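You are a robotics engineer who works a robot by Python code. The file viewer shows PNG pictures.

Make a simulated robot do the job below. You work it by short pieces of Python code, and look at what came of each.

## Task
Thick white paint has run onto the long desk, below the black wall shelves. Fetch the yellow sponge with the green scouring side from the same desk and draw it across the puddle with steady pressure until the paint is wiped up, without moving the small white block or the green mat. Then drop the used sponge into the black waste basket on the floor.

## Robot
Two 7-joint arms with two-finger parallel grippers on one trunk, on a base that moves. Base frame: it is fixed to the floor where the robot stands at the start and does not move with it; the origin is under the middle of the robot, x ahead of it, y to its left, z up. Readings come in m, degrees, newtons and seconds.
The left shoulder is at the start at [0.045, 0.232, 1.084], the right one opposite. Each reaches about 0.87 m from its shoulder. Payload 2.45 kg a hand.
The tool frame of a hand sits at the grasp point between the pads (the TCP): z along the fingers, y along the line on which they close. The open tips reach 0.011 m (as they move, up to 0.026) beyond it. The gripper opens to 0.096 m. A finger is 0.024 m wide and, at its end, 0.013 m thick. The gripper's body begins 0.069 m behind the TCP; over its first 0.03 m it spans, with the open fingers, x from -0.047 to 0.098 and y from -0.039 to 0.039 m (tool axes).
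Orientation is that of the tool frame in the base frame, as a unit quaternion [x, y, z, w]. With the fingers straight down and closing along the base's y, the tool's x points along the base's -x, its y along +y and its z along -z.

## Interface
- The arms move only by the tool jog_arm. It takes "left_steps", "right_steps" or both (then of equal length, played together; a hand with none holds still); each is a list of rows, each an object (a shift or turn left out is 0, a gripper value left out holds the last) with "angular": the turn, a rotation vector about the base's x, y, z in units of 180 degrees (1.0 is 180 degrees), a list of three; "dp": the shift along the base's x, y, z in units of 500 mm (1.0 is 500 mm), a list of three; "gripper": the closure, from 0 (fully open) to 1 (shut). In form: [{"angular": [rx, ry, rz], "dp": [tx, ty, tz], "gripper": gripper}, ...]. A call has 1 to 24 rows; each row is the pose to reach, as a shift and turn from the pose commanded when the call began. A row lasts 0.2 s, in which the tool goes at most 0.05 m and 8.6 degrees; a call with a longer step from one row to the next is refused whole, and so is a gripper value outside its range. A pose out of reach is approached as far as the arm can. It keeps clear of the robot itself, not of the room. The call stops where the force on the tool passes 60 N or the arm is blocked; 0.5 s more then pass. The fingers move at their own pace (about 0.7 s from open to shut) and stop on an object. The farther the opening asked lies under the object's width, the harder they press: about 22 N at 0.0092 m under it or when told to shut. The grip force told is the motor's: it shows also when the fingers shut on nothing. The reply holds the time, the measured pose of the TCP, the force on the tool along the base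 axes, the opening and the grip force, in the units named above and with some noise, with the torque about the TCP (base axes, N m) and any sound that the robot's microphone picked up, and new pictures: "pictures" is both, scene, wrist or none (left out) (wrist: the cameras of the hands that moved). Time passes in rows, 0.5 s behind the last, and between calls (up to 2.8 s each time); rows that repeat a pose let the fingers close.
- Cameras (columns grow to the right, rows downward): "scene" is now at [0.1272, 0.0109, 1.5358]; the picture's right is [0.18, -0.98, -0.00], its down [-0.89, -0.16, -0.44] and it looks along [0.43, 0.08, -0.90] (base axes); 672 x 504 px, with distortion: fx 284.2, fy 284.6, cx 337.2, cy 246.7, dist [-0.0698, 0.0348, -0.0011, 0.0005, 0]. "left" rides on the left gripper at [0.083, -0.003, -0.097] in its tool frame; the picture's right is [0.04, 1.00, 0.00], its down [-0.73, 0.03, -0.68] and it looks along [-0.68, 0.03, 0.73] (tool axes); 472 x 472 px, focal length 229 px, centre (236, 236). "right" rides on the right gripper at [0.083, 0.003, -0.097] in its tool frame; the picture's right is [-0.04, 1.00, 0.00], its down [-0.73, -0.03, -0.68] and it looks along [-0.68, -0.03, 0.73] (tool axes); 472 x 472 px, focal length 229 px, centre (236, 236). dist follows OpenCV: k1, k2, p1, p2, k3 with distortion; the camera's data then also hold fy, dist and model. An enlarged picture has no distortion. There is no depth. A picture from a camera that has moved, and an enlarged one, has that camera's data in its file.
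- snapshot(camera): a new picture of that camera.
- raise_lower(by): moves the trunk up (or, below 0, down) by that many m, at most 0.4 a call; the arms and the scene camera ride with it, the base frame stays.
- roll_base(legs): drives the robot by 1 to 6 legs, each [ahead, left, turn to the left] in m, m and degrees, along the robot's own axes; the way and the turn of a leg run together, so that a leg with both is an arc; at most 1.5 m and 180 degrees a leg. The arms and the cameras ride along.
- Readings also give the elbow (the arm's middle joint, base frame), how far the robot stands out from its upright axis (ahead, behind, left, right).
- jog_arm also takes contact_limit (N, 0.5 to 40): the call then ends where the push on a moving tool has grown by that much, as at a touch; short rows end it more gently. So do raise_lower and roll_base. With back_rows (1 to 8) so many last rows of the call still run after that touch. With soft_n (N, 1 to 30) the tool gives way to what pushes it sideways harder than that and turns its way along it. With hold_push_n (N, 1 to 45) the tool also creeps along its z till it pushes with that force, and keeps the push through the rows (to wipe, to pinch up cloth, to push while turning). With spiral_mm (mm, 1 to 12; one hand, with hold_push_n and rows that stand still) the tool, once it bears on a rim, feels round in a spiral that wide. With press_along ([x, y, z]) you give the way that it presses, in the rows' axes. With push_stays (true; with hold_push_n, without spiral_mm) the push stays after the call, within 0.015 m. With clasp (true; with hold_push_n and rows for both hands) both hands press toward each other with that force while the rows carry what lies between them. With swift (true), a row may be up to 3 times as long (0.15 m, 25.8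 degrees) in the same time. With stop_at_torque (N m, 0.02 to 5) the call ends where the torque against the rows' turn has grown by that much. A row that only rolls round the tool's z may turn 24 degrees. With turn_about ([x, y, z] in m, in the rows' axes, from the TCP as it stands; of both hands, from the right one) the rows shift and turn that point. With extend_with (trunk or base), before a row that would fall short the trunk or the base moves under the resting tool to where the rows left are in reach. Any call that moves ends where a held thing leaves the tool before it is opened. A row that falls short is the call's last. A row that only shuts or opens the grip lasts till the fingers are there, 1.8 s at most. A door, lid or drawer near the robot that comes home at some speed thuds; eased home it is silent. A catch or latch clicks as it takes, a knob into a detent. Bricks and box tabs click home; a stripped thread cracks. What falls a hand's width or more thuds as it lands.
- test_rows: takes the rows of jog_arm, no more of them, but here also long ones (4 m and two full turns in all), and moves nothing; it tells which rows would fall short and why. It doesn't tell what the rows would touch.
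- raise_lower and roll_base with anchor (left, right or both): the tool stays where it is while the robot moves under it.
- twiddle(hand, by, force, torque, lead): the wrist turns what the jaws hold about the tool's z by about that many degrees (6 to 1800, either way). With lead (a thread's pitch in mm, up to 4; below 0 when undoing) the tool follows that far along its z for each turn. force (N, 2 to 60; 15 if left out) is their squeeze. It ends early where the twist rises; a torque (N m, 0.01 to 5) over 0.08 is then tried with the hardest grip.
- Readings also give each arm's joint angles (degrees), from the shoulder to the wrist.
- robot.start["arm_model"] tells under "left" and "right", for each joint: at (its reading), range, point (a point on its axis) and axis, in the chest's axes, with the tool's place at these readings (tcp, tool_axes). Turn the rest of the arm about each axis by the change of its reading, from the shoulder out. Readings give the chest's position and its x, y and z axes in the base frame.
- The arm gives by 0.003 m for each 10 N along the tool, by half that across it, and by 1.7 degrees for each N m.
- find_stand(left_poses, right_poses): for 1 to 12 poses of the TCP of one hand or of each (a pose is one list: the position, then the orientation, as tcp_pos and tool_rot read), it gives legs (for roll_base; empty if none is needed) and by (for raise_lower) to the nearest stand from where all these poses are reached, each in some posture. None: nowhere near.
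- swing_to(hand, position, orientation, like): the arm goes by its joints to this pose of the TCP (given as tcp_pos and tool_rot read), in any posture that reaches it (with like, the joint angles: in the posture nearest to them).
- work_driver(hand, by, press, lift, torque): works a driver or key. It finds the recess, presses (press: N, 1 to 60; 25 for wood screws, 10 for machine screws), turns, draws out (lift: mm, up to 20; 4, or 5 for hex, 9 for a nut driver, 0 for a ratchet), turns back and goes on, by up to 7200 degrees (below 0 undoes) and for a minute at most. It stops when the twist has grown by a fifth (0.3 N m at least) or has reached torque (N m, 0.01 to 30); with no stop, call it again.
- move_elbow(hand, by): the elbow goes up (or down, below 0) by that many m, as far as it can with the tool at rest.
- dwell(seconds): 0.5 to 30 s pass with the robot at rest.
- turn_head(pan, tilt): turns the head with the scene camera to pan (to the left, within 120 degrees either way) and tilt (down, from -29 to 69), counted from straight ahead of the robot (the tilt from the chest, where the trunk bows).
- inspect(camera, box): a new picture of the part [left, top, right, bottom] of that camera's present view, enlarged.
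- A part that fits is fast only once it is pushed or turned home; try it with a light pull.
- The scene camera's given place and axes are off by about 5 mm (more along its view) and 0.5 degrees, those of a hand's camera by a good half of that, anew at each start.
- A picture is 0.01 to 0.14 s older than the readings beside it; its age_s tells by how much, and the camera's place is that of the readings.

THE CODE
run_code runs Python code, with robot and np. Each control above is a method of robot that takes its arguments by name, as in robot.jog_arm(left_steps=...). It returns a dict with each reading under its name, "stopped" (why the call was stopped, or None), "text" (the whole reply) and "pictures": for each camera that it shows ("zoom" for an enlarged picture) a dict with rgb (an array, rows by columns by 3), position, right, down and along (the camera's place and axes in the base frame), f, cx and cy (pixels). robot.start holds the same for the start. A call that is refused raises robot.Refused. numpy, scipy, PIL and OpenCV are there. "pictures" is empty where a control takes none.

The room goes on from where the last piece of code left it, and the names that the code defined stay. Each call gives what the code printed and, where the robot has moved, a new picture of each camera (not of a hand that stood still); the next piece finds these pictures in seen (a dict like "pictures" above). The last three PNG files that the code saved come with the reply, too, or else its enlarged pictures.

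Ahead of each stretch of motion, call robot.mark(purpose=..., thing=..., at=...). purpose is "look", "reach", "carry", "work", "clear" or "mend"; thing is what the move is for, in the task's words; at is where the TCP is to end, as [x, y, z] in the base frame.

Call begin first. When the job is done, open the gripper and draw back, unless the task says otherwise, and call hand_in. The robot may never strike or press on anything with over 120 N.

Request:
begin()

```text
The code runs in /workdir/runs/start0.
t: 0.0
left_tcp_pos: [0.4063, 0.1989, 0.9644]
left_tool_rot: [0.0, 1.0, 0.0, -0.001]
left_ft_force: [-0.6, 0.0, -1.5]
left_ft_torque: [0.01, 0.0, 0.04]
left_grip_width: 0.096
left_gripper_force: 0.0
left_joint angles: [82.6, 46.8, -55.6, 123.0, 94.5, -115.2, 74.3]
left_elbow: [0.2975, 0.4634, 1.0371]
right_tcp_pos: [0.4477, -0.5377, 0.9651]
right_tool_rot: [-0.001, 1.0, 0.0, 0.0]
right_ft_force: [0.1, 1.0, 0.5]
right_ft_torque: [0.03, -0.04, 0.0]
right_grip_width: 0.0958
right_gripper_force: 0.0
right_joint angles: [116.4, -5.9, 97.4, 90.4, 70.9, 84.8, 97.5]
right_elbow: [0.3702, -0.2275, 1.1953]
trunk travel left (down, up): [-0.253, 0.314]
robot x, y, heading: [-0.0001, 0.0, 0.1]
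stands out: [0.494, 0.275, 0.542, 0.607]
chest position: [0.0305, -0.0005, 1.0859]
chest axes: [[0.992, 0.0, -0.1263], [0.0, 1.0, 0.0001], [0.1263, -0.0001, 0.992]]
head pan, tilt: [10.1, 63.9]
at 0 s; pictures: scene, right, left
```

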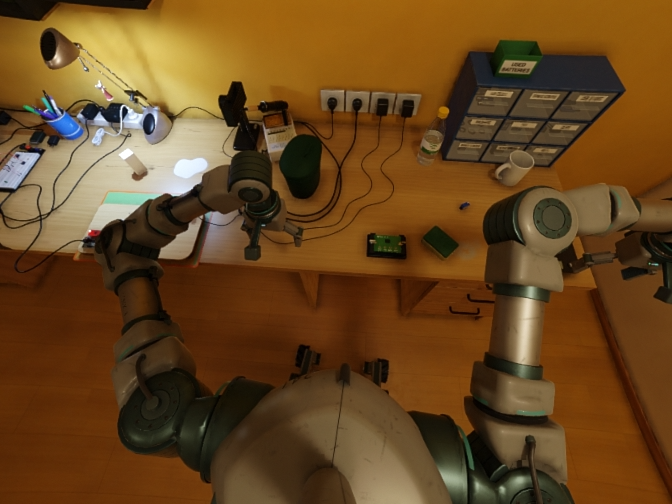

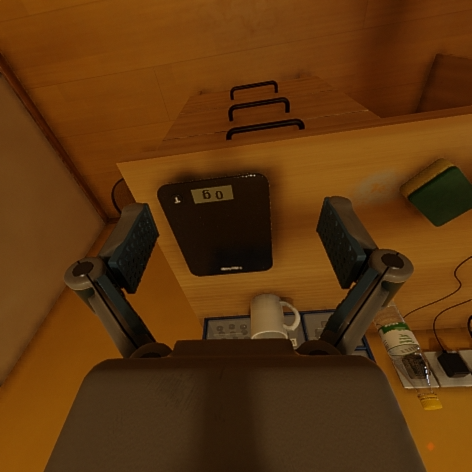

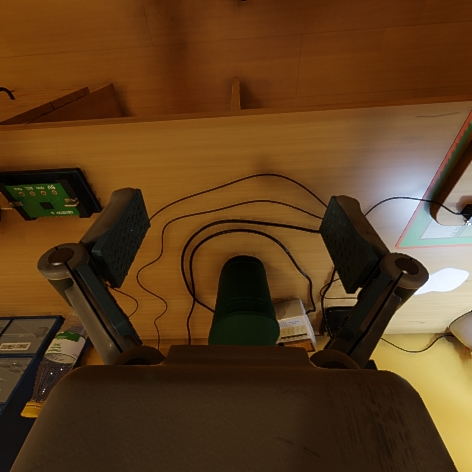

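```python
from PIL import Image
import cv2, json
S=robot.start
print(S.keys())
print({k:(v if k!='rgb' else None) for k,v in S['pictures']['scene'].items()})
print(S['arm_model'])
def sv(p,name,scale=1):
    im=Image.fromarray(np.asarray(p['rgb']).astype(np.uint8))
    if scale!=1: im=im.resize((int(im.width*scale),int(im.height*scale)),Image.LANCZOS)
    im.save(name)
z1=robot.inspect(camera='scene',box=[70,110,270,280]); 
z2=robot.inspect(camera='scene',box=[390,200,490,280]);
print({k:(v if k!='rgb' else v.shape) for k,v in z1['pictures']['zoom'].items()})
```

```text
dict_keys(['stopped', 'text', 't', 'left_tcp_pos', 'left_tool_rot', 'left_ft_force', 'left_ft_torque', 'left_grip_width', 'left_gripper_force', 'left_joint angles', 'left_elbow', 'right_tcp_pos', 'right_tool_rot', 'right_ft_force', 'right_ft_torque', 'right_grip_width', 'right_gripper_force', 'right_joint angles', 'right_elbow', 'trunk travel left (down, up)', 'robot x, y, heading', 'stands out', 'chest position', 'chest axes', 'head pan, tilt', 'pictures', 'arm_model'])
{'position': array([0.1272, 0.0109, 1.5358]), 'right': array([ 1.752e-01, -9.845e-01, -9.000e-04]), 'down': array([-0.8859, -0.1572, -0.4363]), 'along': array([ 0.4294,  0.0773, -0.8998]), 'f': 284.2, 'cx': 337.2, 'cy': 246.7, 'fy': 284.6, 'dist': array([-0.0698,  0.0348, -0.0011,  0.0005,  0.    ]), 'model': 'radial', 'age_s': 0.035, 'rgb': None}
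{'left': {'at': [82.63, 46.78, -55.57, 123.04, 94.54, -115.22, 74.28], 'range': [[-66.0, 170.0], [-23.0, 147.0], [-147.0, 147.0], [2.0, 144.0], [-164.0, 164.0], [-115.0, 115.0], [-172.0, 172.0]], 'point': [[0.0148, 0.1616, 0.0008], [0.0148, 0.2325, 0.0007], [0.0848, 0.3076, -0.008], [0.2683, 0.4654, -0.0136], [0.3158, 0.3864, 0.0384], [0.3563, 0.1988, 0.1363], [0.3634, 0.1988, 0.0818]], 'axis': [[0.0, -1.0, 0.0001], [0.1237, 0.0001, 0.9923], [-0.6796, -0.7287, 0.0848], [0.3068, -0.3874, -0.8694], [-0.188, 0.8708, -0.4543], [-0.9544, -0.2712, -0.125], [-0.1298, -0.0001, 0.9915]], 'slides': [False, False, False, False, False, False, False], 'tcp': [0.3831, 0.1988, -0.0686], 'tool_axes': [[-0.9915, -0.0002, -0.1298], [-0.0002, 1.0, 0.0001], [0.1298, 0.0001, -0.9915]]}, 'right': {'at': [116.35, -5.86, 97.41, 90.41, 70.93, 84.76, 97.49], 'range': [[-66.0, 170.0], [-23.0, 147.0], [-147.0, 147.0], [2.0, 144.0], [-164.0, 164.0], [-115.0, 115.0], [-172.0, 172.0]], 'point': [[0.0148, -0.1613, 0.0008], [0.0148, -0.2322, 0.0008], [0.1064, -0.2217, 0.0467], [0.3245, -0.2272, 0.1517], [0.366, -0.3244, 0.1578], [0.3966, -0.537, 0.1421], [0.4038, -0.5371, 0.0875]], 'axis': [[0.0, -1.0, 0.0001], [0.4481, -0.0001, -0.894], [0.8893, 0.1021, 0.4457], [0.4326, 0.1282, -0.8925], [0.1419, -0.9872, -0.073], [0.9828, 0.1318, 0.1292], [0.1304, -0.0005, -0.9915]], 'slides': [False, False, False, False, False, False, False], 'tcp': [0.4235, -0.5371, -0.0628], 'tool_axes': [[-0.9915, -0.0014, -0.1304], [-0.0013, 1.0, -0.0007], [0.1304, -0.0005, -0.9915]]}}
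{'position': array([0.1272, 0.0109, 1.5358]), 'right': array([ 1.752e-01, -9.845e-01, -9.000e-04]), 'down': array([-0.8859, -0.1572, -0.4363]), 'along': array([ 0.4294,  0.0773, -0.8998]), 'f': 817.8, 'cx': 832.3, 'cy': 405.4, 'age_s': 0.035, 'rgb': (506, 672, 3)}
at 0 s; pictures: 002_zoom.png, 003_zoom.png
```

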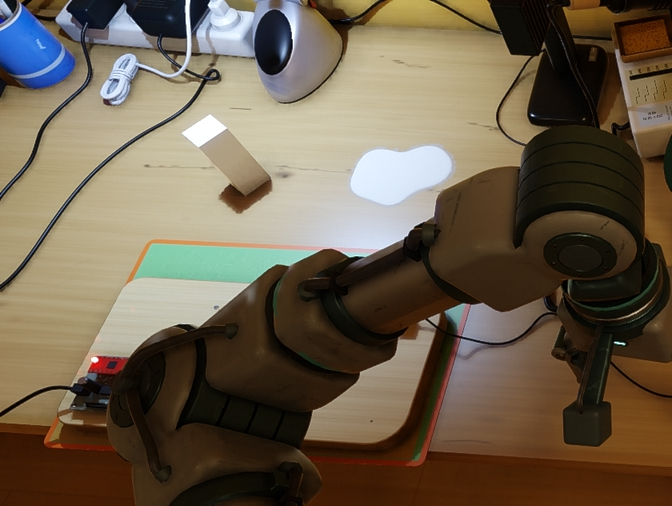

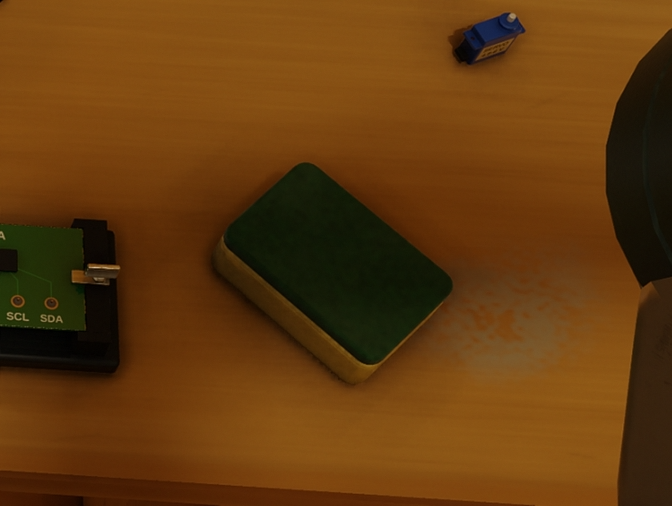

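```python
def ray(p,u,v):
    f=p['f']; fy=p.get('fy',f)
    if p.get('dist') is not None:
        K=np.array([[f,0,p['cx']],[0,fy,p['cy']],[0,0,1.]])
        x,y=cv2.undistortPointsIter(np.array([[[u,v]]],float),K,np.array(p['dist'],float),None,None,(cv2.TERM_CRITERIA_COUNT|cv2.TERM_CRITERIA_EPS,100,1e-9))[0,0]
    else:
        x=(u-p['cx'])/f; y=(v-p['cy'])/fy
    d=np.array(p['along'])+x*np.array(p['right'])+y*np.array(p['down'])
    return np.array(p['position'],float), d/np.linalg.norm(d)
def onz(p,u,v,z):
    o,d=ray(p,u,v); return o+d*(z-o[2])/d[2]
def tri(*obs):
    A=np.zeros((3,3));b=np.zeros(3); rs=[]
    for p,u,v in obs:
        o,d=ray(p,u,v); M=np.eye(3)-np.outer(d,d); A+=M;b+=M@o; rs.append((o,M))
    X=np.linalg.solve(A,b)
    return X,[float(np.linalg.norm(M@(X-o))) for o,M in rs]
def proj(p,X):
    r=np.array(X,float)-p['position']; z=r@p['along']; x=r@p['right']/z; y=r@p['down']/z
    if p.get('dist') is not None:
        k1,k2,p1,p2,k3=p['dist']; r2=x*x+y*y; s=1+k1*r2+k2*r2*r2+k3*r2**3
        x,y=x*s+2*p1*x*y+p2*(r2+2*x*x), y*s+p1*(r2+2*y*y)+2*p2*x*y
    return p['cx']+p['f']*x, p['cy']+p.get('fy',p['f'])*y
np.set_printoptions(precision=4,suppress=True)
Zs=z2['pictures']['zoom']; Zp=z1['pictures']['zoom']
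Zr=robot.inspect(camera='right',box=[372,140,472,240])['pictures']['zoom']
Zl=robot.inspect(camera='left',box=[352,210,472,330])['pictures']['zoom']
```

```text
at 0 s; pictures: 004_zoom.png, 005_zoom.png
```

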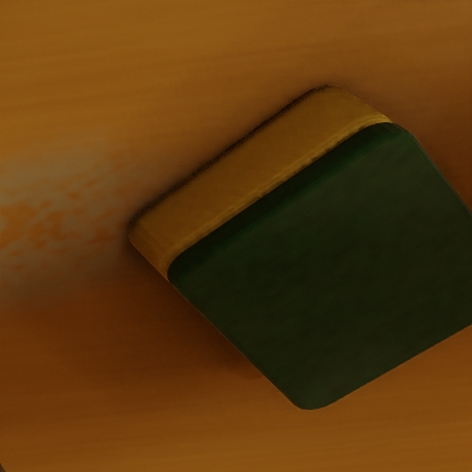

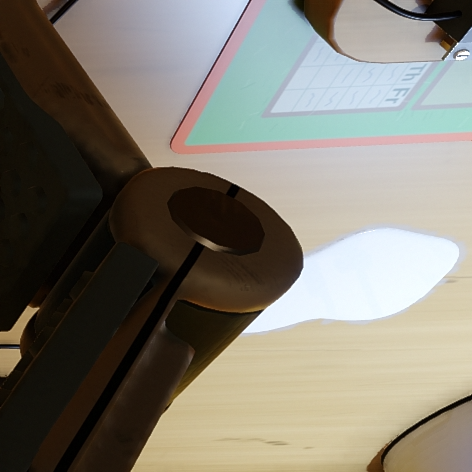

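```python
print(tri((Zs,453,286),(Zr,168,272)))
print(tri((Zs,305,162),(Zr,307,410)))
print(tri((Zs,370,364),(Zr,397,135)))
print('bottom',tri((Zs,355,383),(Zr,328,86)))
sc=S['pictures']['scene'];rc=S['pictures']['right'];lc=S['pictures']['left']
print('stain',tri((Zs,510,322),(Zr,15,222)))
print('desk corner',tri((sc,596,287),(rc,117,163)))
print('puddle', tri((Zp,351,183),(Zl,461,250)))
for z in (0.72,0.74,0.75,0.76):
    print(z,onz(Zp,351,183,z),onz(Zl,461,250,z),onz(Zl,170,152,z),onz(Zp,148,241,z))
```

```text
(array([ 0.5624, -0.2859,  0.7717]), [0.0015080423954383902, 0.001508042395438546])
(array([ 0.619 , -0.2136,  0.7745]), [0.002440659413259798, 0.0024406594132598196])
(array([ 0.5141, -0.246 ,  0.775 ]), [0.00313587075247522, 0.003135870752475206])
bottom (array([ 0.5142, -0.2478,  0.7474]), [0.0010390562234710286, 0.0010390562234710182])
stain (array([ 0.5604, -0.3231,  0.7455]), [1.1610032926895262e-05, 1.1610032926982347e-05])
desk corner (array([ 0.5194, -0.7297,  0.7174]), [0.0009800344700142828, 0.0009800344700142973])
puddle (array([0.6913, 0.7059, 0.7599]), [0.0003912417794393053, 0.000391241779439238])
0.72 [0.72   0.7419 0.72  ] [0.7401 0.773  0.72  ] [0.6633 0.5514 0.72  ] [0.5906 0.9487 0.72  ]
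0.74 [0.7054 0.724  0.74  ] [0.7159 0.7394 0.74  ] [0.6435 0.5306 0.74  ] [0.5793 0.9257 0.74  ]
0.75 [0.6982 0.715  0.75  ] [0.7038 0.7226 0.75  ] [0.6336 0.5203 0.75  ] [0.5736 0.9142 0.75  ]
0.76 [0.6909 0.706  0.76  ] [0.6916 0.7057 0.76  ] [0.6237 0.5099 0.76  ] [0.5679 0.9027 0.76  ]
at 0 s; pictures: none, as the robot has not moved
```

```python
robot.mark(purpose='look',thing='black waste basket',at=list(S['right_tcp_pos']))
r=robot.turn_head(pan=80,tilt=45)
H1=r['pictures']['scene']; print(r['text'])
```

```text
t: 1.8
left_tcp_pos: [0.4064, 0.1993, 0.9644]
left_tool_rot: [0.0, 1.0, 0.0, -0.001]
left_ft_force: [-0.2, 0.9, -0.4]
left_ft_torque: [0.01, 0.0, 0.0]
left_grip_width: 0.096
left_gripper_force: 0.0
left_joint angles: [82.6, 46.8, -55.6, 123.0, 94.6, -115.3, 74.2]
left_elbow: [0.2975, 0.4634, 1.0371]
right_tcp_pos: [0.4479, -0.5375, 0.9651]
right_tool_rot: [-0.001, 1.0, 0.0, -0.001]
right_ft_force: [-1.0, 0.2, -0.2]
right_ft_torque: [0.0, -0.01, -0.02]
right_grip_width: 0.0958
right_gripper_force: 0.0
right_joint angles: [116.3, -5.9, 97.4, 90.3, 70.9, 84.8, 97.6]
right_elbow: [0.3702, -0.2275, 1.1953]
trunk travel left (down, up): [-0.253, 0.314]
robot x, y, heading: [-0.0001, 0.0, 0.1]
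stands out: [0.495, 0.275, 0.542, 0.607]
chest position: [0.0305, -0.0004, 1.0859]
chest axes: [[0.992, 0.0, -0.1262], [0.0, 1.0, 0.0001], [0.1262, -0.0001, 0.992]]
head pan, tilt: [80.0, 45.1]
at 2 s; pictures: scene
```

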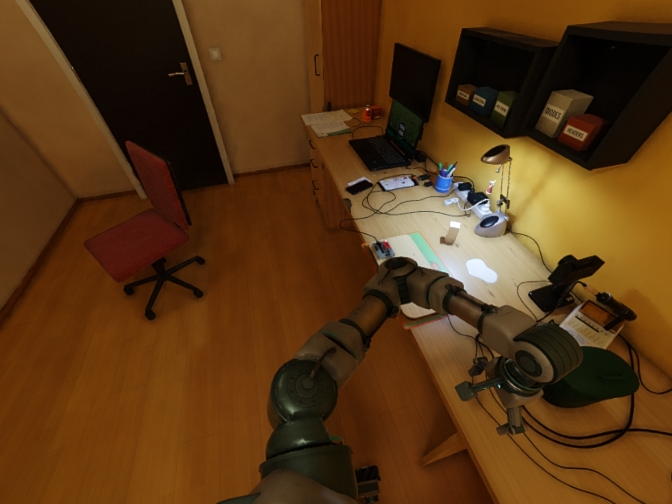

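```python
A1=robot.inspect(camera='scene',box=[410,200,570,320])['pictures']['zoom']
A2=robot.inspect(camera='scene',box=[400,100,672,330])['pictures']['zoom']
A3=robot.inspect(camera='scene',box=[280,130,480,340])['pictures']['zoom']
print({k:v for k,v in H1.items() if k!='rgb'})
```

```text
{'position': array([0.0791, 0.0823, 1.5604]), 'right': array([ 0.9848, -0.1734, -0.0046]), 'down': array([-0.126 , -0.6974, -0.7055]), 'along': array([ 0.1191,  0.6954, -0.7087]), 'f': 284.2, 'cx': 337.2, 'cy': 246.7, 'fy': 284.6, 'dist': array([-0.0698,  0.0348, -0.0011,  0.0005,  0.    ]), 'model': 'radial', 'age_s': 0.046}
at 2 s; pictures: 008_zoom.png, 009_zoom.png, 010_zoom.png
```

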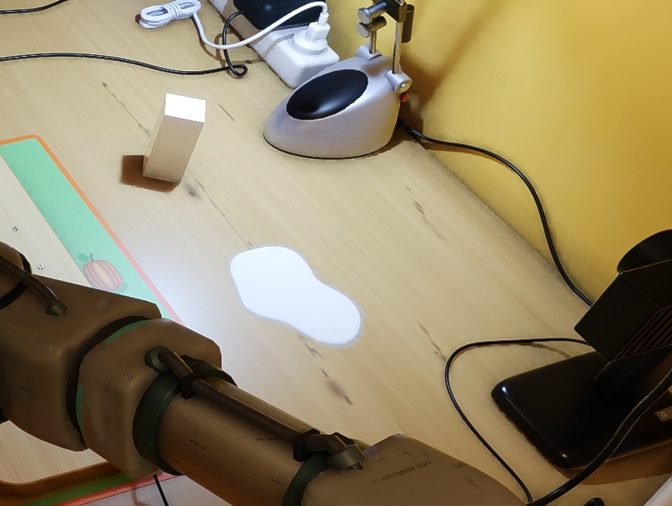

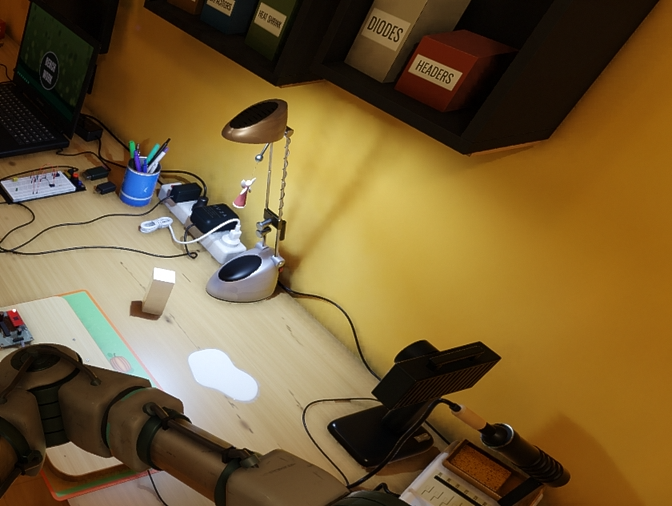

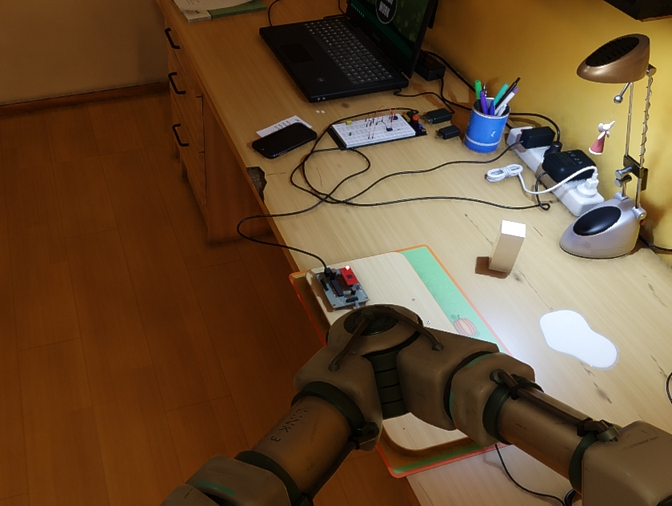

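```python
r=robot.turn_head(pan=-110,tilt=45)
H2=r['pictures']['scene']
```

```text
at 5 s; pictures: scene
```

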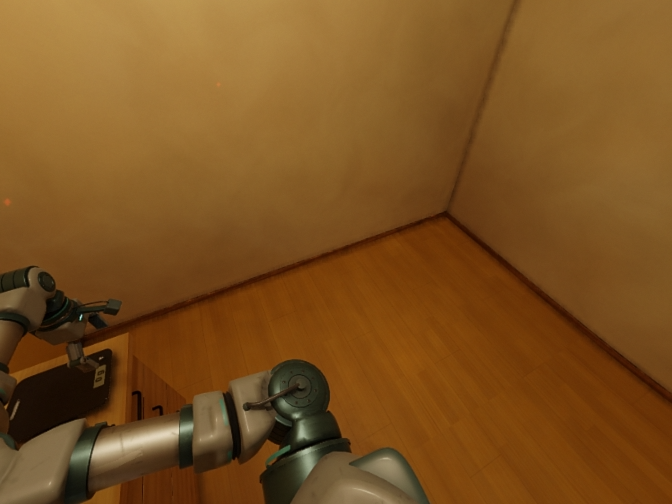

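```python
B1=robot.inspect(camera='right',box=[70,140,170,240])['pictures']['zoom']
B2=robot.inspect(camera='scene',box=[0,260,200,410])['pictures']['zoom']
print(onz(H2,447,213,0),onz(H2,130,326,0),onz(H2,672,400,0), onz(rc,110,222,0),onz(rc,0,65,0),onz(rc,117,163,0.75),onz(H2,128,334,0.75))
```

```text
[-1.5773 -1.6164  0.    ] [ 0.9441 -1.3272  0.    ] [-1.7379  0.0787  0.    ] [ 1.2032 -1.3216  0.    ] [ 0.4422 -1.4215  0.    ] [ 0.5037 -0.7112  0.75  ] [ 0.5097 -0.6985  0.75  ]
at 5 s; pictures: 013_zoom.png, 014_zoom.png
```

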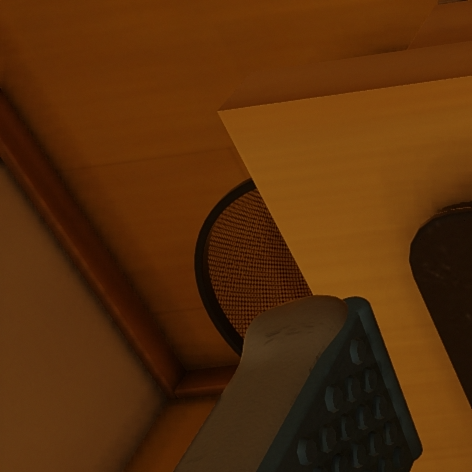

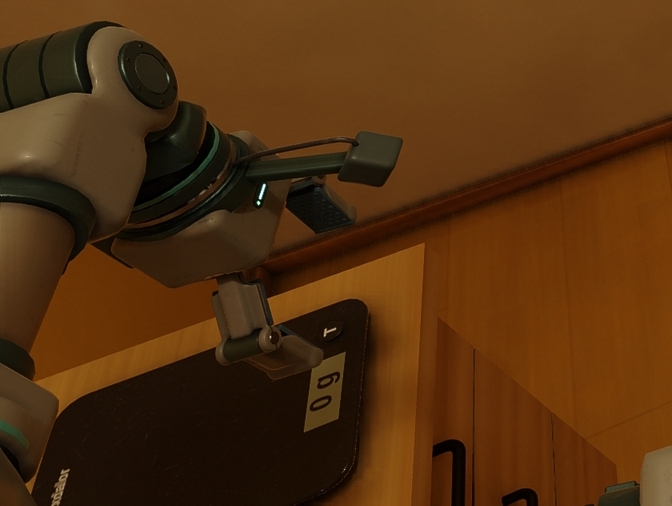

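```python
def projv(p,X):
    r=X-p['position']; z=r@p['along']; x=r@p['right']/z; y=r@p['down']/z
    if p.get('dist') is not None:
        k1,k2,p1,p2,k3=p['dist']; r2=x*x+y*y; s=1+k1*r2+k2*r2*r2+k3*r2**3
        x,y=x*s+2*p1*x*y+p2*(r2+2*x*x), y*s+p1*(r2+2*y*y)+2*p2*x*y
    u=p['cx']+p['f']*x; v=p['cy']+p.get('fy',p['f'])*y
    u[z<=0.01]=-1
    return u,v
def ortho(p,xr,yr,z,res,grid=0.1,name=None,gain=1.0):
    xs=np.arange(xr[1],xr[0],-res); ys=np.arange(yr[1],yr[0],-res)
    X,Y=np.meshgrid(xs,ys,indexing='ij'); P=np.stack([X,Y,np.full_like(X,z)],-1)
    u,v=projv(p,P)
    im=cv2.remap(np.asarray(p['rgb']).astype(np.uint8),u.astype(np.float32),v.astype(np.float32),cv2.INTER_CUBIC)
    im=np.clip(im*gain,0,255).astype(np.uint8)
    if grid:
        ov=im.copy()
        for gx in np.arange(np.ceil(xr[0]/grid)*grid,xr[1],grid):
            i=int(round((xr[1]-gx)/res)); cv2.line(ov,(0,i),(im.shape[1],i),(0,255,255),1)
        for gy in np.arange(np.ceil(yr[0]/grid)*grid,yr[1],grid):
            j=int(round((yr[1]-gy)/res)); cv2.line(ov,(j,0),(j,im.shape[0]),(0,255,255),1)
        im=cv2.addWeighted(im,0.7,ov,0.3,0)
        for gx in np.arange(np.ceil(xr[0]/grid)*grid,xr[1],grid):
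            i=int(round((xr[1]-gx)/res)); cv2.putText(im,'%.2f'%gx,(2,i-2),0,0.4,(255,0,255),1)
        for gy in np.arange(np.ceil(yr[0]/grid)*grid,yr[1],grid):
            j=int(round((yr[1]-gy)/res)); cv2.putText(im,'%.2f'%gy,(j+2,12),0,0.4,(255,0,255),1)
    if name: Image.fromarray(im).save(name)
    return im
ortho(sc,(0.2,1.2),(-0.9,1.3),0.75,0.0018,name='o1.png',gain=1.2)
ortho(Zp,(0.5,1.0),(0.25,1.0),0.75,0.0008,grid=0.05,name='o2.png')
ortho(A1,(0.5,1.0),(0.25,1.0),0.75,0.0008,grid=0.05,name='o3.png')
for z in (0.25,0.3,0.35): print(z,[onz(B1,*uv,z) for uv in [(254,180),(215,210),(197,262),(210,315),(238,352)]])
```

```text
0.25 [array([ 0.7888, -0.9906,  0.25  ]), array([ 0.8152, -1.034 ,  0.25  ]), array([ 0.8654, -1.0701,  0.25  ]), array([ 0.9217, -1.0813,  0.25  ]), array([ 0.9645, -1.0718,  0.25  ])]
0.3 [array([ 0.7626, -0.9625,  0.3   ]), array([ 0.7874, -1.0032,  0.3   ]), array([ 0.8345, -1.0372,  0.3   ]), array([ 0.8874, -1.0476,  0.3   ]), array([ 0.9276, -1.0387,  0.3   ])]
0.35 [array([ 0.7365, -0.9345,  0.35  ]), array([ 0.7597, -0.9725,  0.35  ]), array([ 0.8037, -1.0042,  0.35  ]), array([ 0.8531, -1.014 ,  0.35  ]), array([ 0.8906, -1.0057,  0.35  ])]
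at 5 s; pictures: o1.png, o2.png, o3.png
```

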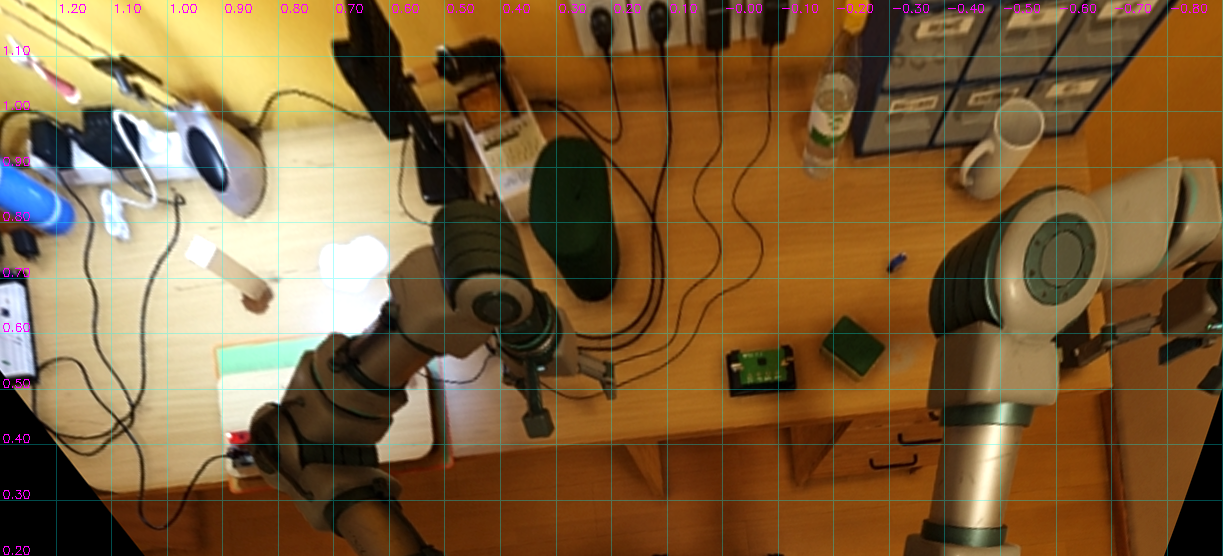

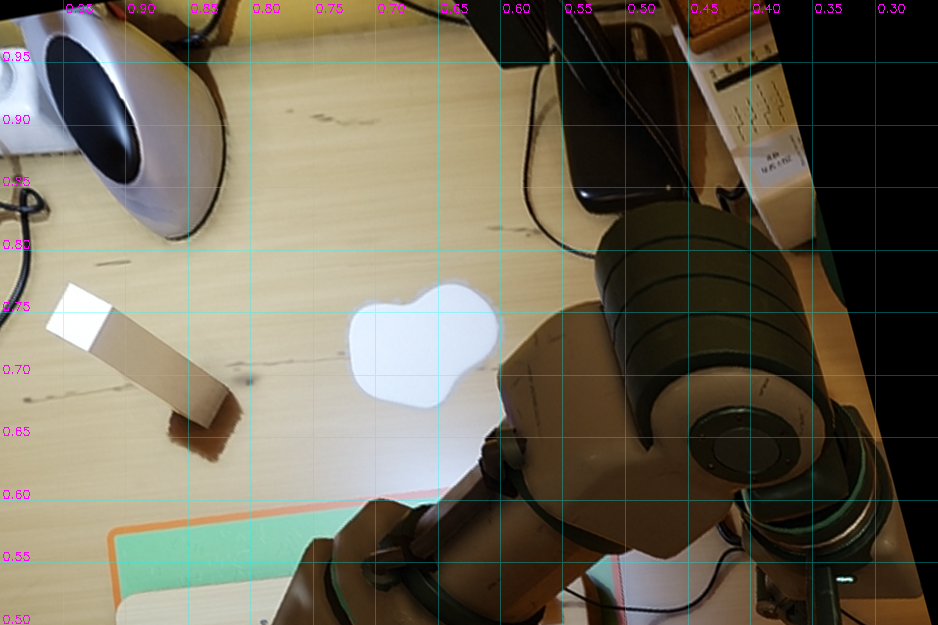

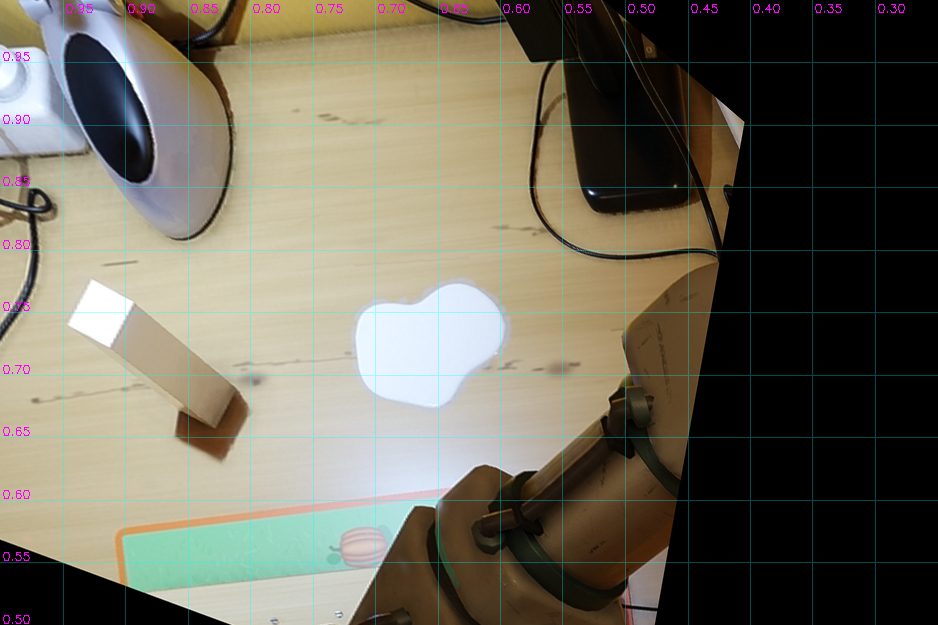

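```python
a=ortho(Zs,(0.48,0.66),(-0.32,-0.14),0.777,0.0003,grid=0.02,gain=2.0)
b=ortho(Zr,(0.48,0.66),(-0.32,-0.14),0.777,0.0003,grid=0.02,gain=2.0)
Image.fromarray(np.hstack([a,b])).save('o1.png')
Image.fromarray(np.asarray(sc['rgb'])[0:220,0:340]).resize((1360,880),Image.LANCZOS).save('o2.png')
Image.fromarray(np.clip(np.asarray(H1['rgb'])[120:420,400:672]*1.5,0,255).astype(np.uint8)).resize((1088,1200),Image.LANCZOS).save('o3.png')
```

```text
at 5 s; pictures: o1.png, o2.png, o3.png
```

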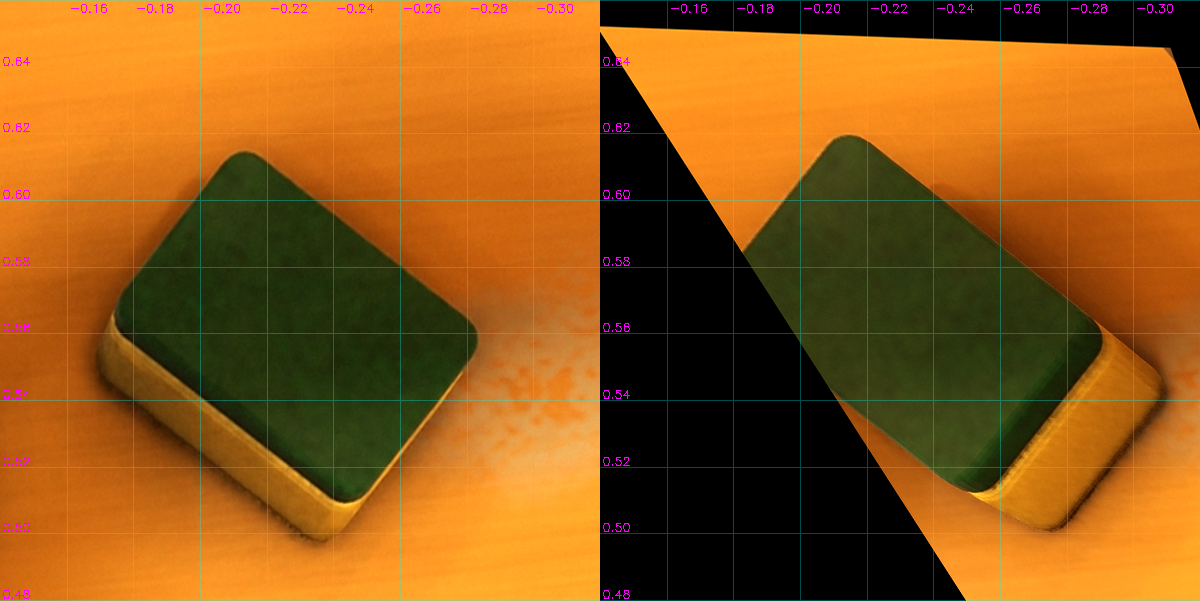

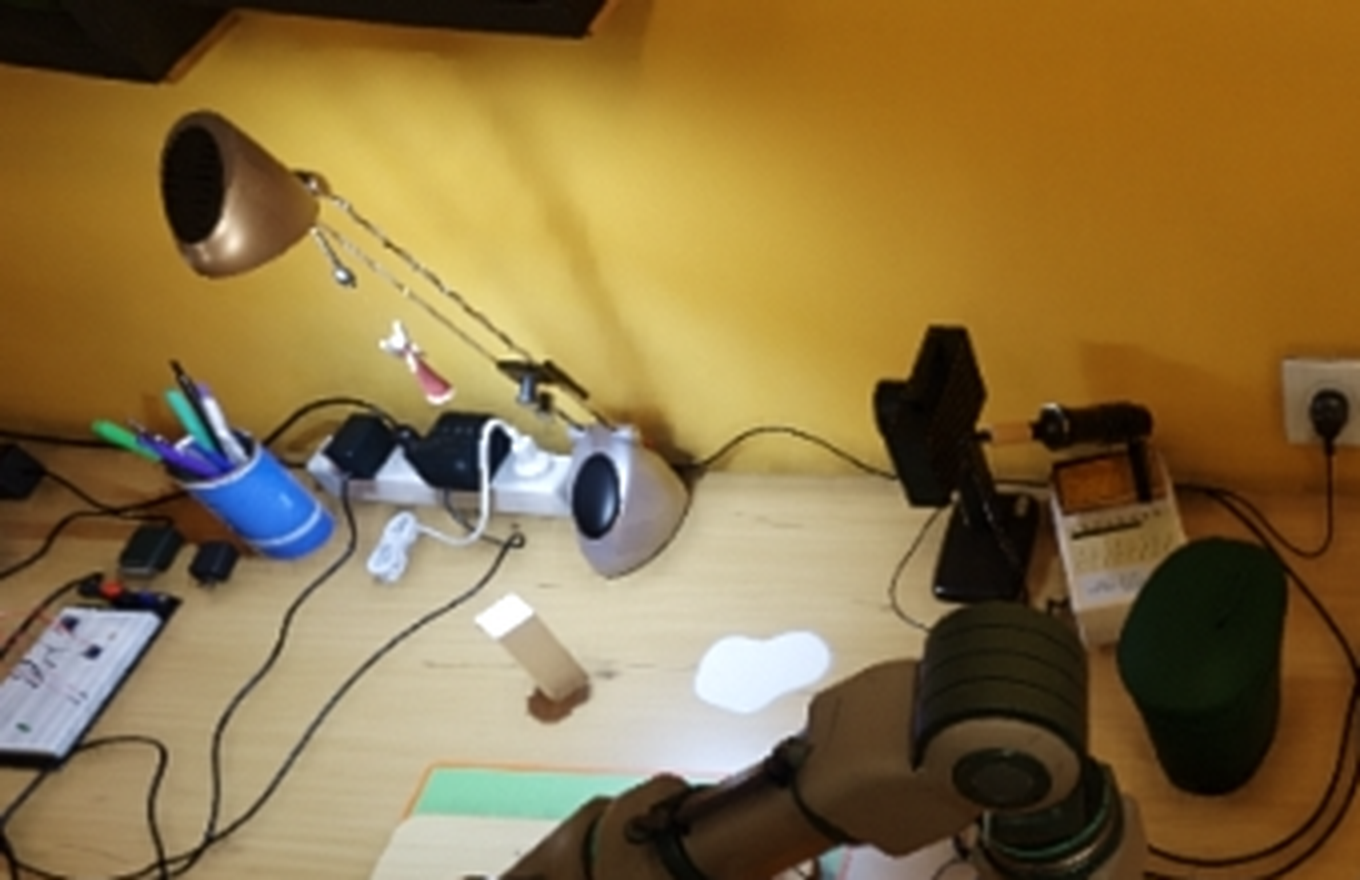

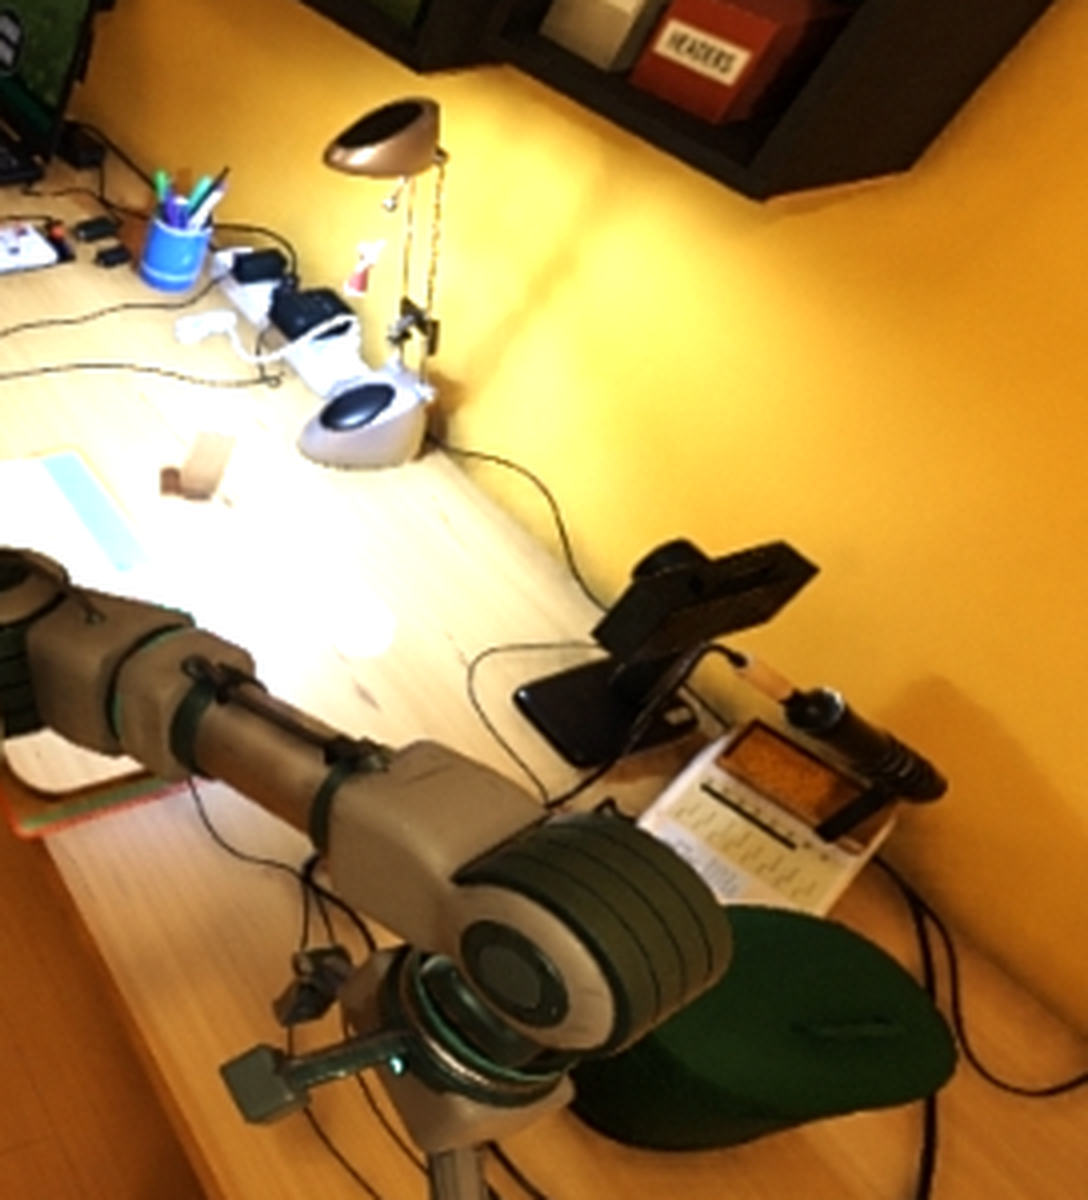

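```python
def s4(u,v): return (sc,u/4-0.375,v/4-0.375)
def h4(u,v): return (H1,400+u/4-0.375,120+v/4-0.375)
print('lamp head',tri(s4(192,180),h4(383,120)))
print('shelf corner',tri(s4(587,37),h4(757,198)))
print('stand top',tri(s4(967,326),h4(820,568)), tri(s4(930,326),h4(783,540)), tri(s4(910,505),h4(592,634)))
print('block top',tri((Zp,204,130),(A1,185,108)))
print('green top',tri(s4(1205,625),h4(790,1005),(lc,244,328)))
print('knot',tri((Zp,283,175),(A1,191,192)))
from scipy.spatial.transform import Rotation as Rot
def qyaw(deg,lean=None):
    R=Rot.from_euler('z',deg,degrees=True)*Rot.from_quat([0,1,0,0])
    if lean is not None: R=Rot.from_rotvec(np.radians(lean))*R
    return R
def row(dp,rv=(0,0,0),g=None):
    d={'dp':[float(x)/0.5 for x in dp],'angular':[float(x)/180 for x in rv]}
    if g is not None: d['gripper']=float(g)
    return d
p0=np.array(r['right_tcp_pos'])
print(robot.test_rows(right_steps=[row(np.array([0.565,-0.232,0.87])-p0,(0,0,52)),row(np.array([0.565,-0.232,0.78])-p0,(0,0,52))])['text'])
for yaw in (6,52,96):
    q=list(qyaw(yaw).as_quat())
    print(yaw,robot.find_stand(right_poses=[[0.64,0.62,0.78]+q,[0.82,0.62,0.78]+q,[0.82,0.70,0.78]+q,[0.64,0.70,0.78]+q])['text'])
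```

```text
lamp head (array([0.7366, 0.8457, 1.1367]), [0.0007741140923737758, 0.0007741140923738834])
shelf corner (array([0.8634, 0.6266, 1.1772]), [0.000803730366668226, 0.0008037303666678811])
stand top (array([0.9397, 0.4744, 0.9561]), [0.0001201962015384781, 0.00012019620153850088]) (array([0.9226, 0.4971, 0.9653]), [8.487197093200817e-05, 8.487197093181568e-05]) (array([0.7687, 0.4721, 0.9217]), [0.0005463316488086096, 0.0005463316488088824])
block top (array([0.6544, 0.7997, 0.8658]), [0.0008901275345862132, 0.0008901275345863425])
green top (array([0.7382, 0.229 , 0.8688]), [0.006551328852323411, 0.005941472617917831, 0.0034577811621375873])
knot (array([0.6657, 0.7626, 0.7898]), [0.0007276401435037866, 0.0007276401435038534])
right hand would fall short: row 1, 2 (row 1: the arm would meet the robot's body; short by 0.056 m and 8.0 degrees; another posture of the arm reaches the last pose; with extend_with the robot looks for a place from which the rows are in reach)
6 legs: [[0.3, 0.45, 0.0], [0.0, 0.0, 30.0]]
by: -0.1
52 legs: [[0.3, 0.45, 0.0], [0.0, 0.0, 30.0]]
by: -0.1
96 legs: [[0.3, 0.45, 0.0], [0.0, 0.0, 30.0]]
by: -0.1
at 5 s; pictures: scene
```

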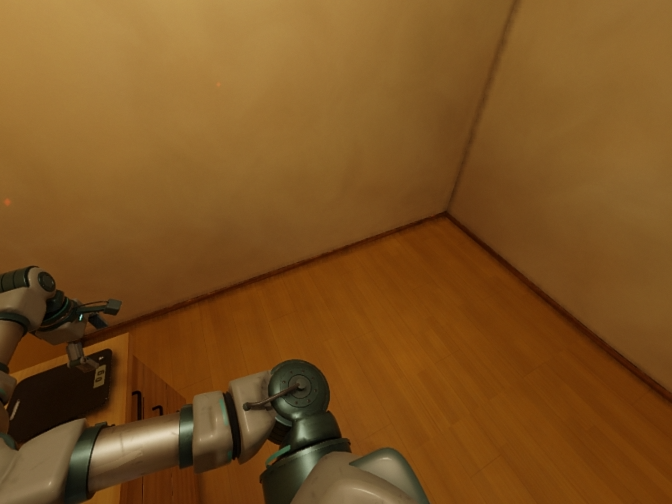

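```python
from scipy.optimize import least_squares
AM=S['arm_model']
def fk(hand,q):
    m=AM[hand]; R=np.eye(3); t=np.zeros(3); pts=[]
    for i in range(7):
        p=np.array(m['point'][i]); a=np.array(m['axis'][i]); a=a/np.linalg.norm(a)
        pts.append(R@p+t)
        Ri=Rot.from_rotvec(a*np.radians(q[i]-m['at'][i])).as_matrix()
        t=t+R@(p-Ri@p); R=R@Ri
    return R@np.array(m['tcp'])+t, R@np.array(m['tool_axes']).T, np.array(pts)
def chest(r): return np.array(r['chest position']), np.array(r['chest axes']).T
def fkw(hand,q,ch):
    p,R,pts=fk(hand,q); c,C=ch
    return c+C@p, C@R, c+pts@C.T
def ik(hand,P,Rg,ch,q0,j2=None):
    rg=np.array(AM[hand]['range'])
    def f(q):
        p,R,pts=fkw(hand,q,ch)
        e=list((p-P)*10)+list((Rot.from_matrix(R)*Rg.inv()).as_rotvec())+list((q-q0)*1e-5)
        if j2 is not None: e.append((q[1]-j2)*0.002)
        return e
    s=least_squares(f,np.clip(q0,rg[:,0]+.1,rg[:,1]-.1),bounds=(rg[:,0],rg[:,1]))
    return s.x, np.linalg.norm(s.fun[:6])
ch0=chest(r); q0=np.array(r['right_joint angles'])
for P in ([0.565,-0.232,0.88],[0.565,-0.232,0.78]):
  q=q0.copy()
  for j2 in (-10,0,10,20,25,30,35):
    q,e=ik('right',np.array(P),qyaw(52),ch0,q,j2)
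    print(P[2],np.round(q),round(e,4),fkw('right',q,ch0)[2][3])
print('legs',onz(sc,314,310,0),onz(sc,403,316,0),'wheels',onz(sc,303,346,0.05),onz(sc,385,360,0.05),'chest',onz(sc,345,365,0.75))
```

```text
0.88 [130. -23. 147.  84.  50.  61.  94.] 0.0772 [ 0.3297 -0.114   1.2387]
0.88 [130. -23. 147.  84.  50.  61.  94.] 0.0772 [ 0.3297 -0.114   1.2387]
0.88 [130. -23. 147.  84.  50.  61.  94.] 0.0772 [ 0.3297 -0.114   1.2387]
0.88 [130. -23. 147.  84.  50.  61.  94.] 0.0772 [ 0.3297 -0.114   1.2387]
0.88 [130. -23. 147.  84.  50.  61.  94.] 0.0772 [ 0.3297 -0.114   1.2387]
0.88 [130. -23. 147.  84.  50.  61.  94.] 0.0772 [ 0.3297 -0.114   1.2387]
0.88 [130. -23. 147.  84.  50.  61.  94.] 0.0772 [ 0.3297 -0.114   1.2387]
0.78 [119. -23. 147.  83.  57.  52.  91.] 0.0528 [ 0.3544 -0.114   1.1796]
0.78 [119. -23. 147.  83.  57.  52.  91.] 0.0528 [ 0.3544 -0.114   1.1796]
0.78 [119. -23. 147.  83.  57.  52.  91.] 0.0528 [ 0.3544 -0.114   1.1796]
0.78 [119. -23. 147.  83.  57.  52.  91.] 0.0528 [ 0.3544 -0.114   1.1796]
0.78 [119. -23. 147.  83.  57.  52.  91.] 0.0528 [ 0.3544 -0.114   1.1796]
0.78 [119. -23. 147.  83.  57.  52.  91.] 0.0528 [ 0.3544 -0.114   1.1796]
0.78 [119. -23. 147.  83.  57.  52.  91.] 0.0528 [ 0.3544 -0.114   1.1796]
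legs [0.4615 0.2002 0.    ] [ 0.5126 -0.2803  0.    ] wheels [0.2622 0.2106 0.05  ] [ 0.2677 -0.2014  0.05  ] chest [ 0.1716 -0.0008  0.75  ]
at 5 s; pictures: none, as the robot has not moved
```

```python
print(fkw('right',q0,ch0)[0],r['right_tcp_pos'])
sols={}
for seed in ([65,35,-75,80,-80,90,0],[65,35,-75,80,100,-90,0]):
 for P in ([0.555,-0.24,0.90],[0.565,-0.232,0.78]):
  q=np.array(seed,float)
  for j2 in (25,30,34,37):
    q,e=ik('right',np.array(P),qyaw(52),ch0,q,j2)
    print(P[2],np.round(q),round(e,4),fkw('right',q,ch0)[2][3]); sols[(seed[5],P[2],j2)]=q
for key in ((90,0.9,34),(-90,0.9,34)):
  q1=sols[key]
  for s in np.linspace(0,1,9):
    p,R,pts=fkw('right',q0+(q1-q0)*s,ch0); print(round(s,2),p,R[:,2],pts[3])
```

```text
[ 0.4432 -0.5373  0.97  ] [0.4479, -0.5376, 0.965]
0.9 [  73.   36.  -49.   90. -112.  115.  170.] 0.0008 [ 0.3195 -0.4145  0.9829]
0.9 [  73.   36.  -49.   90. -112.  115.  170.] 0.0004 [ 0.3195 -0.4146  0.9829]
0.9 [  73.   36.  -49.   90. -112.  115.  170.] 0.0001 [ 0.3195 -0.4146  0.9829]
0.9 [  75.   37.  -52.   90. -109.  113.  171.] 0.0 [ 0.319  -0.4201  0.9921]
0.78 [  54.   25.  -33.   85. -136.  113.  158.] 0.0 [ 0.2935 -0.3625  0.8843]
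0.78 [  58.   30.  -43.   85. -127.  108.  163.] 0.0 [ 0.298  -0.3863  0.9082]
0.78 [  63.   34.  -53.   85. -120.  102.  166.] 0.0 [ 0.3029 -0.4045  0.9339]
0.78 [  69.   37.  -63.   85. -113.   97.  169.] 0.0 [ 0.3079 -0.4177  0.9604]
0.9 [  73.   36.  -49.   90.   68. -115.  -10.] 0.0008 [ 0.3196 -0.4144  0.9829]
0.9 [  73.   36.  -49.   90.   68. -115.  -10.] 0.0004 [ 0.3196 -0.4144  0.9829]
0.9 [  73.   36.  -49.   90.   68. -115.  -10.] 0.0001 [ 0.3196 -0.4145  0.9829]
0.9 [  75.   37.  -52.   90.   71. -113.   -9.] 0.0 [ 0.3191 -0.4201  0.9923]
0.78 [  54.   25.  -33.   85.   44. -113.  -22.] 0.0 [ 0.2936 -0.3625  0.8844]
0.78 [  58.   30.  -43.   85.   53. -108.  -17.] 0.0 [ 0.2981 -0.3863  0.9084]
0.78 [  63.   34.  -53.   85.   60. -102.  -14.] 0.0 [ 0.303  -0.4045  0.9341]
0.78 [ 69.  37. -63.  85.  67. -97. -11.] 0.0 [ 0.308  -0.4176  0.9607]
0.0 [ 0.4432 -0.5373  0.97  ] [ 0.003  -0.0007 -1.    ] [ 0.3715 -0.2275  1.1951]
0.12 [ 0.2973 -0.6043  1.0597] [-0.4725 -0.1696 -0.8649] [ 0.3773 -0.2584  1.1727]
0.25 [ 0.1893 -0.5846  1.1944] [-0.8465 -0.0971 -0.5234] [ 0.3794 -0.2862  1.1492]
0.38 [ 0.16   -0.4842  1.3238] [-0.9648  0.21   -0.1589] [ 0.3784 -0.3109  1.1245]
0.5 [ 0.2183 -0.3417  1.3904] [-0.793   0.609   0.0186] [ 0.3745 -0.3332  1.0982]
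0.62 [ 0.335  -0.2127  1.3587] [-0.447   0.8887 -0.103 ] [ 0.3674 -0.3538  1.0703]
0.75 [ 0.4573 -0.1452  1.2347] [-0.1221  0.8798 -0.4594] [ 0.3565 -0.3737  1.0412]
0.88 [ 0.5373 -0.159   1.0625] [ 0.0307  0.5455 -0.8376] [ 0.3408 -0.3938  1.0116]
1.0 [ 0.555 -0.24   0.9  ] [-0.  0. -1.] [ 0.3195 -0.4146  0.9829]
0.0 [ 0.4432 -0.5373  0.97  ] [ 0.003  -0.0007 -1.    ] [ 0.3715 -0.2275  1.1951]
0.12 [ 0.3734 -0.7035  1.0828] [-0.1042 -0.6493 -0.7534] [ 0.3773 -0.2584  1.1727]
0.25 [ 0.3108 -0.7628  1.2799] [-0.2586 -0.9597 -0.1104] [ 0.3794 -0.2862  1.1492]
0.38 [ 0.313  -0.6855  1.4816] [-0.2244 -0.7645  0.6043] [ 0.3784 -0.3109  1.1245]
0.5 [ 0.3995 -0.5075  1.5886] [ 0.0834 -0.1941  0.9775] [ 0.3745 -0.3331  1.0982]
0.62 [ 0.531  -0.3121  1.5378] [0.5013 0.4066 0.7638] [ 0.3675 -0.3537  1.0704]
0.75 [ 0.6318 -0.1845  1.344 ] [0.7218 0.6885 0.0703] [ 0.3566 -0.3736  1.0412]
0.88 [ 0.6408 -0.1668  1.0953] [ 0.5312  0.5073 -0.6786] [ 0.3409 -0.3937  1.0116]
1.0 [ 0.555 -0.24   0.9  ] [-0.  0. -1.] [ 0.3196 -0.4145  0.9829]
at 5 s; pictures: none, as the robot has not moved
```

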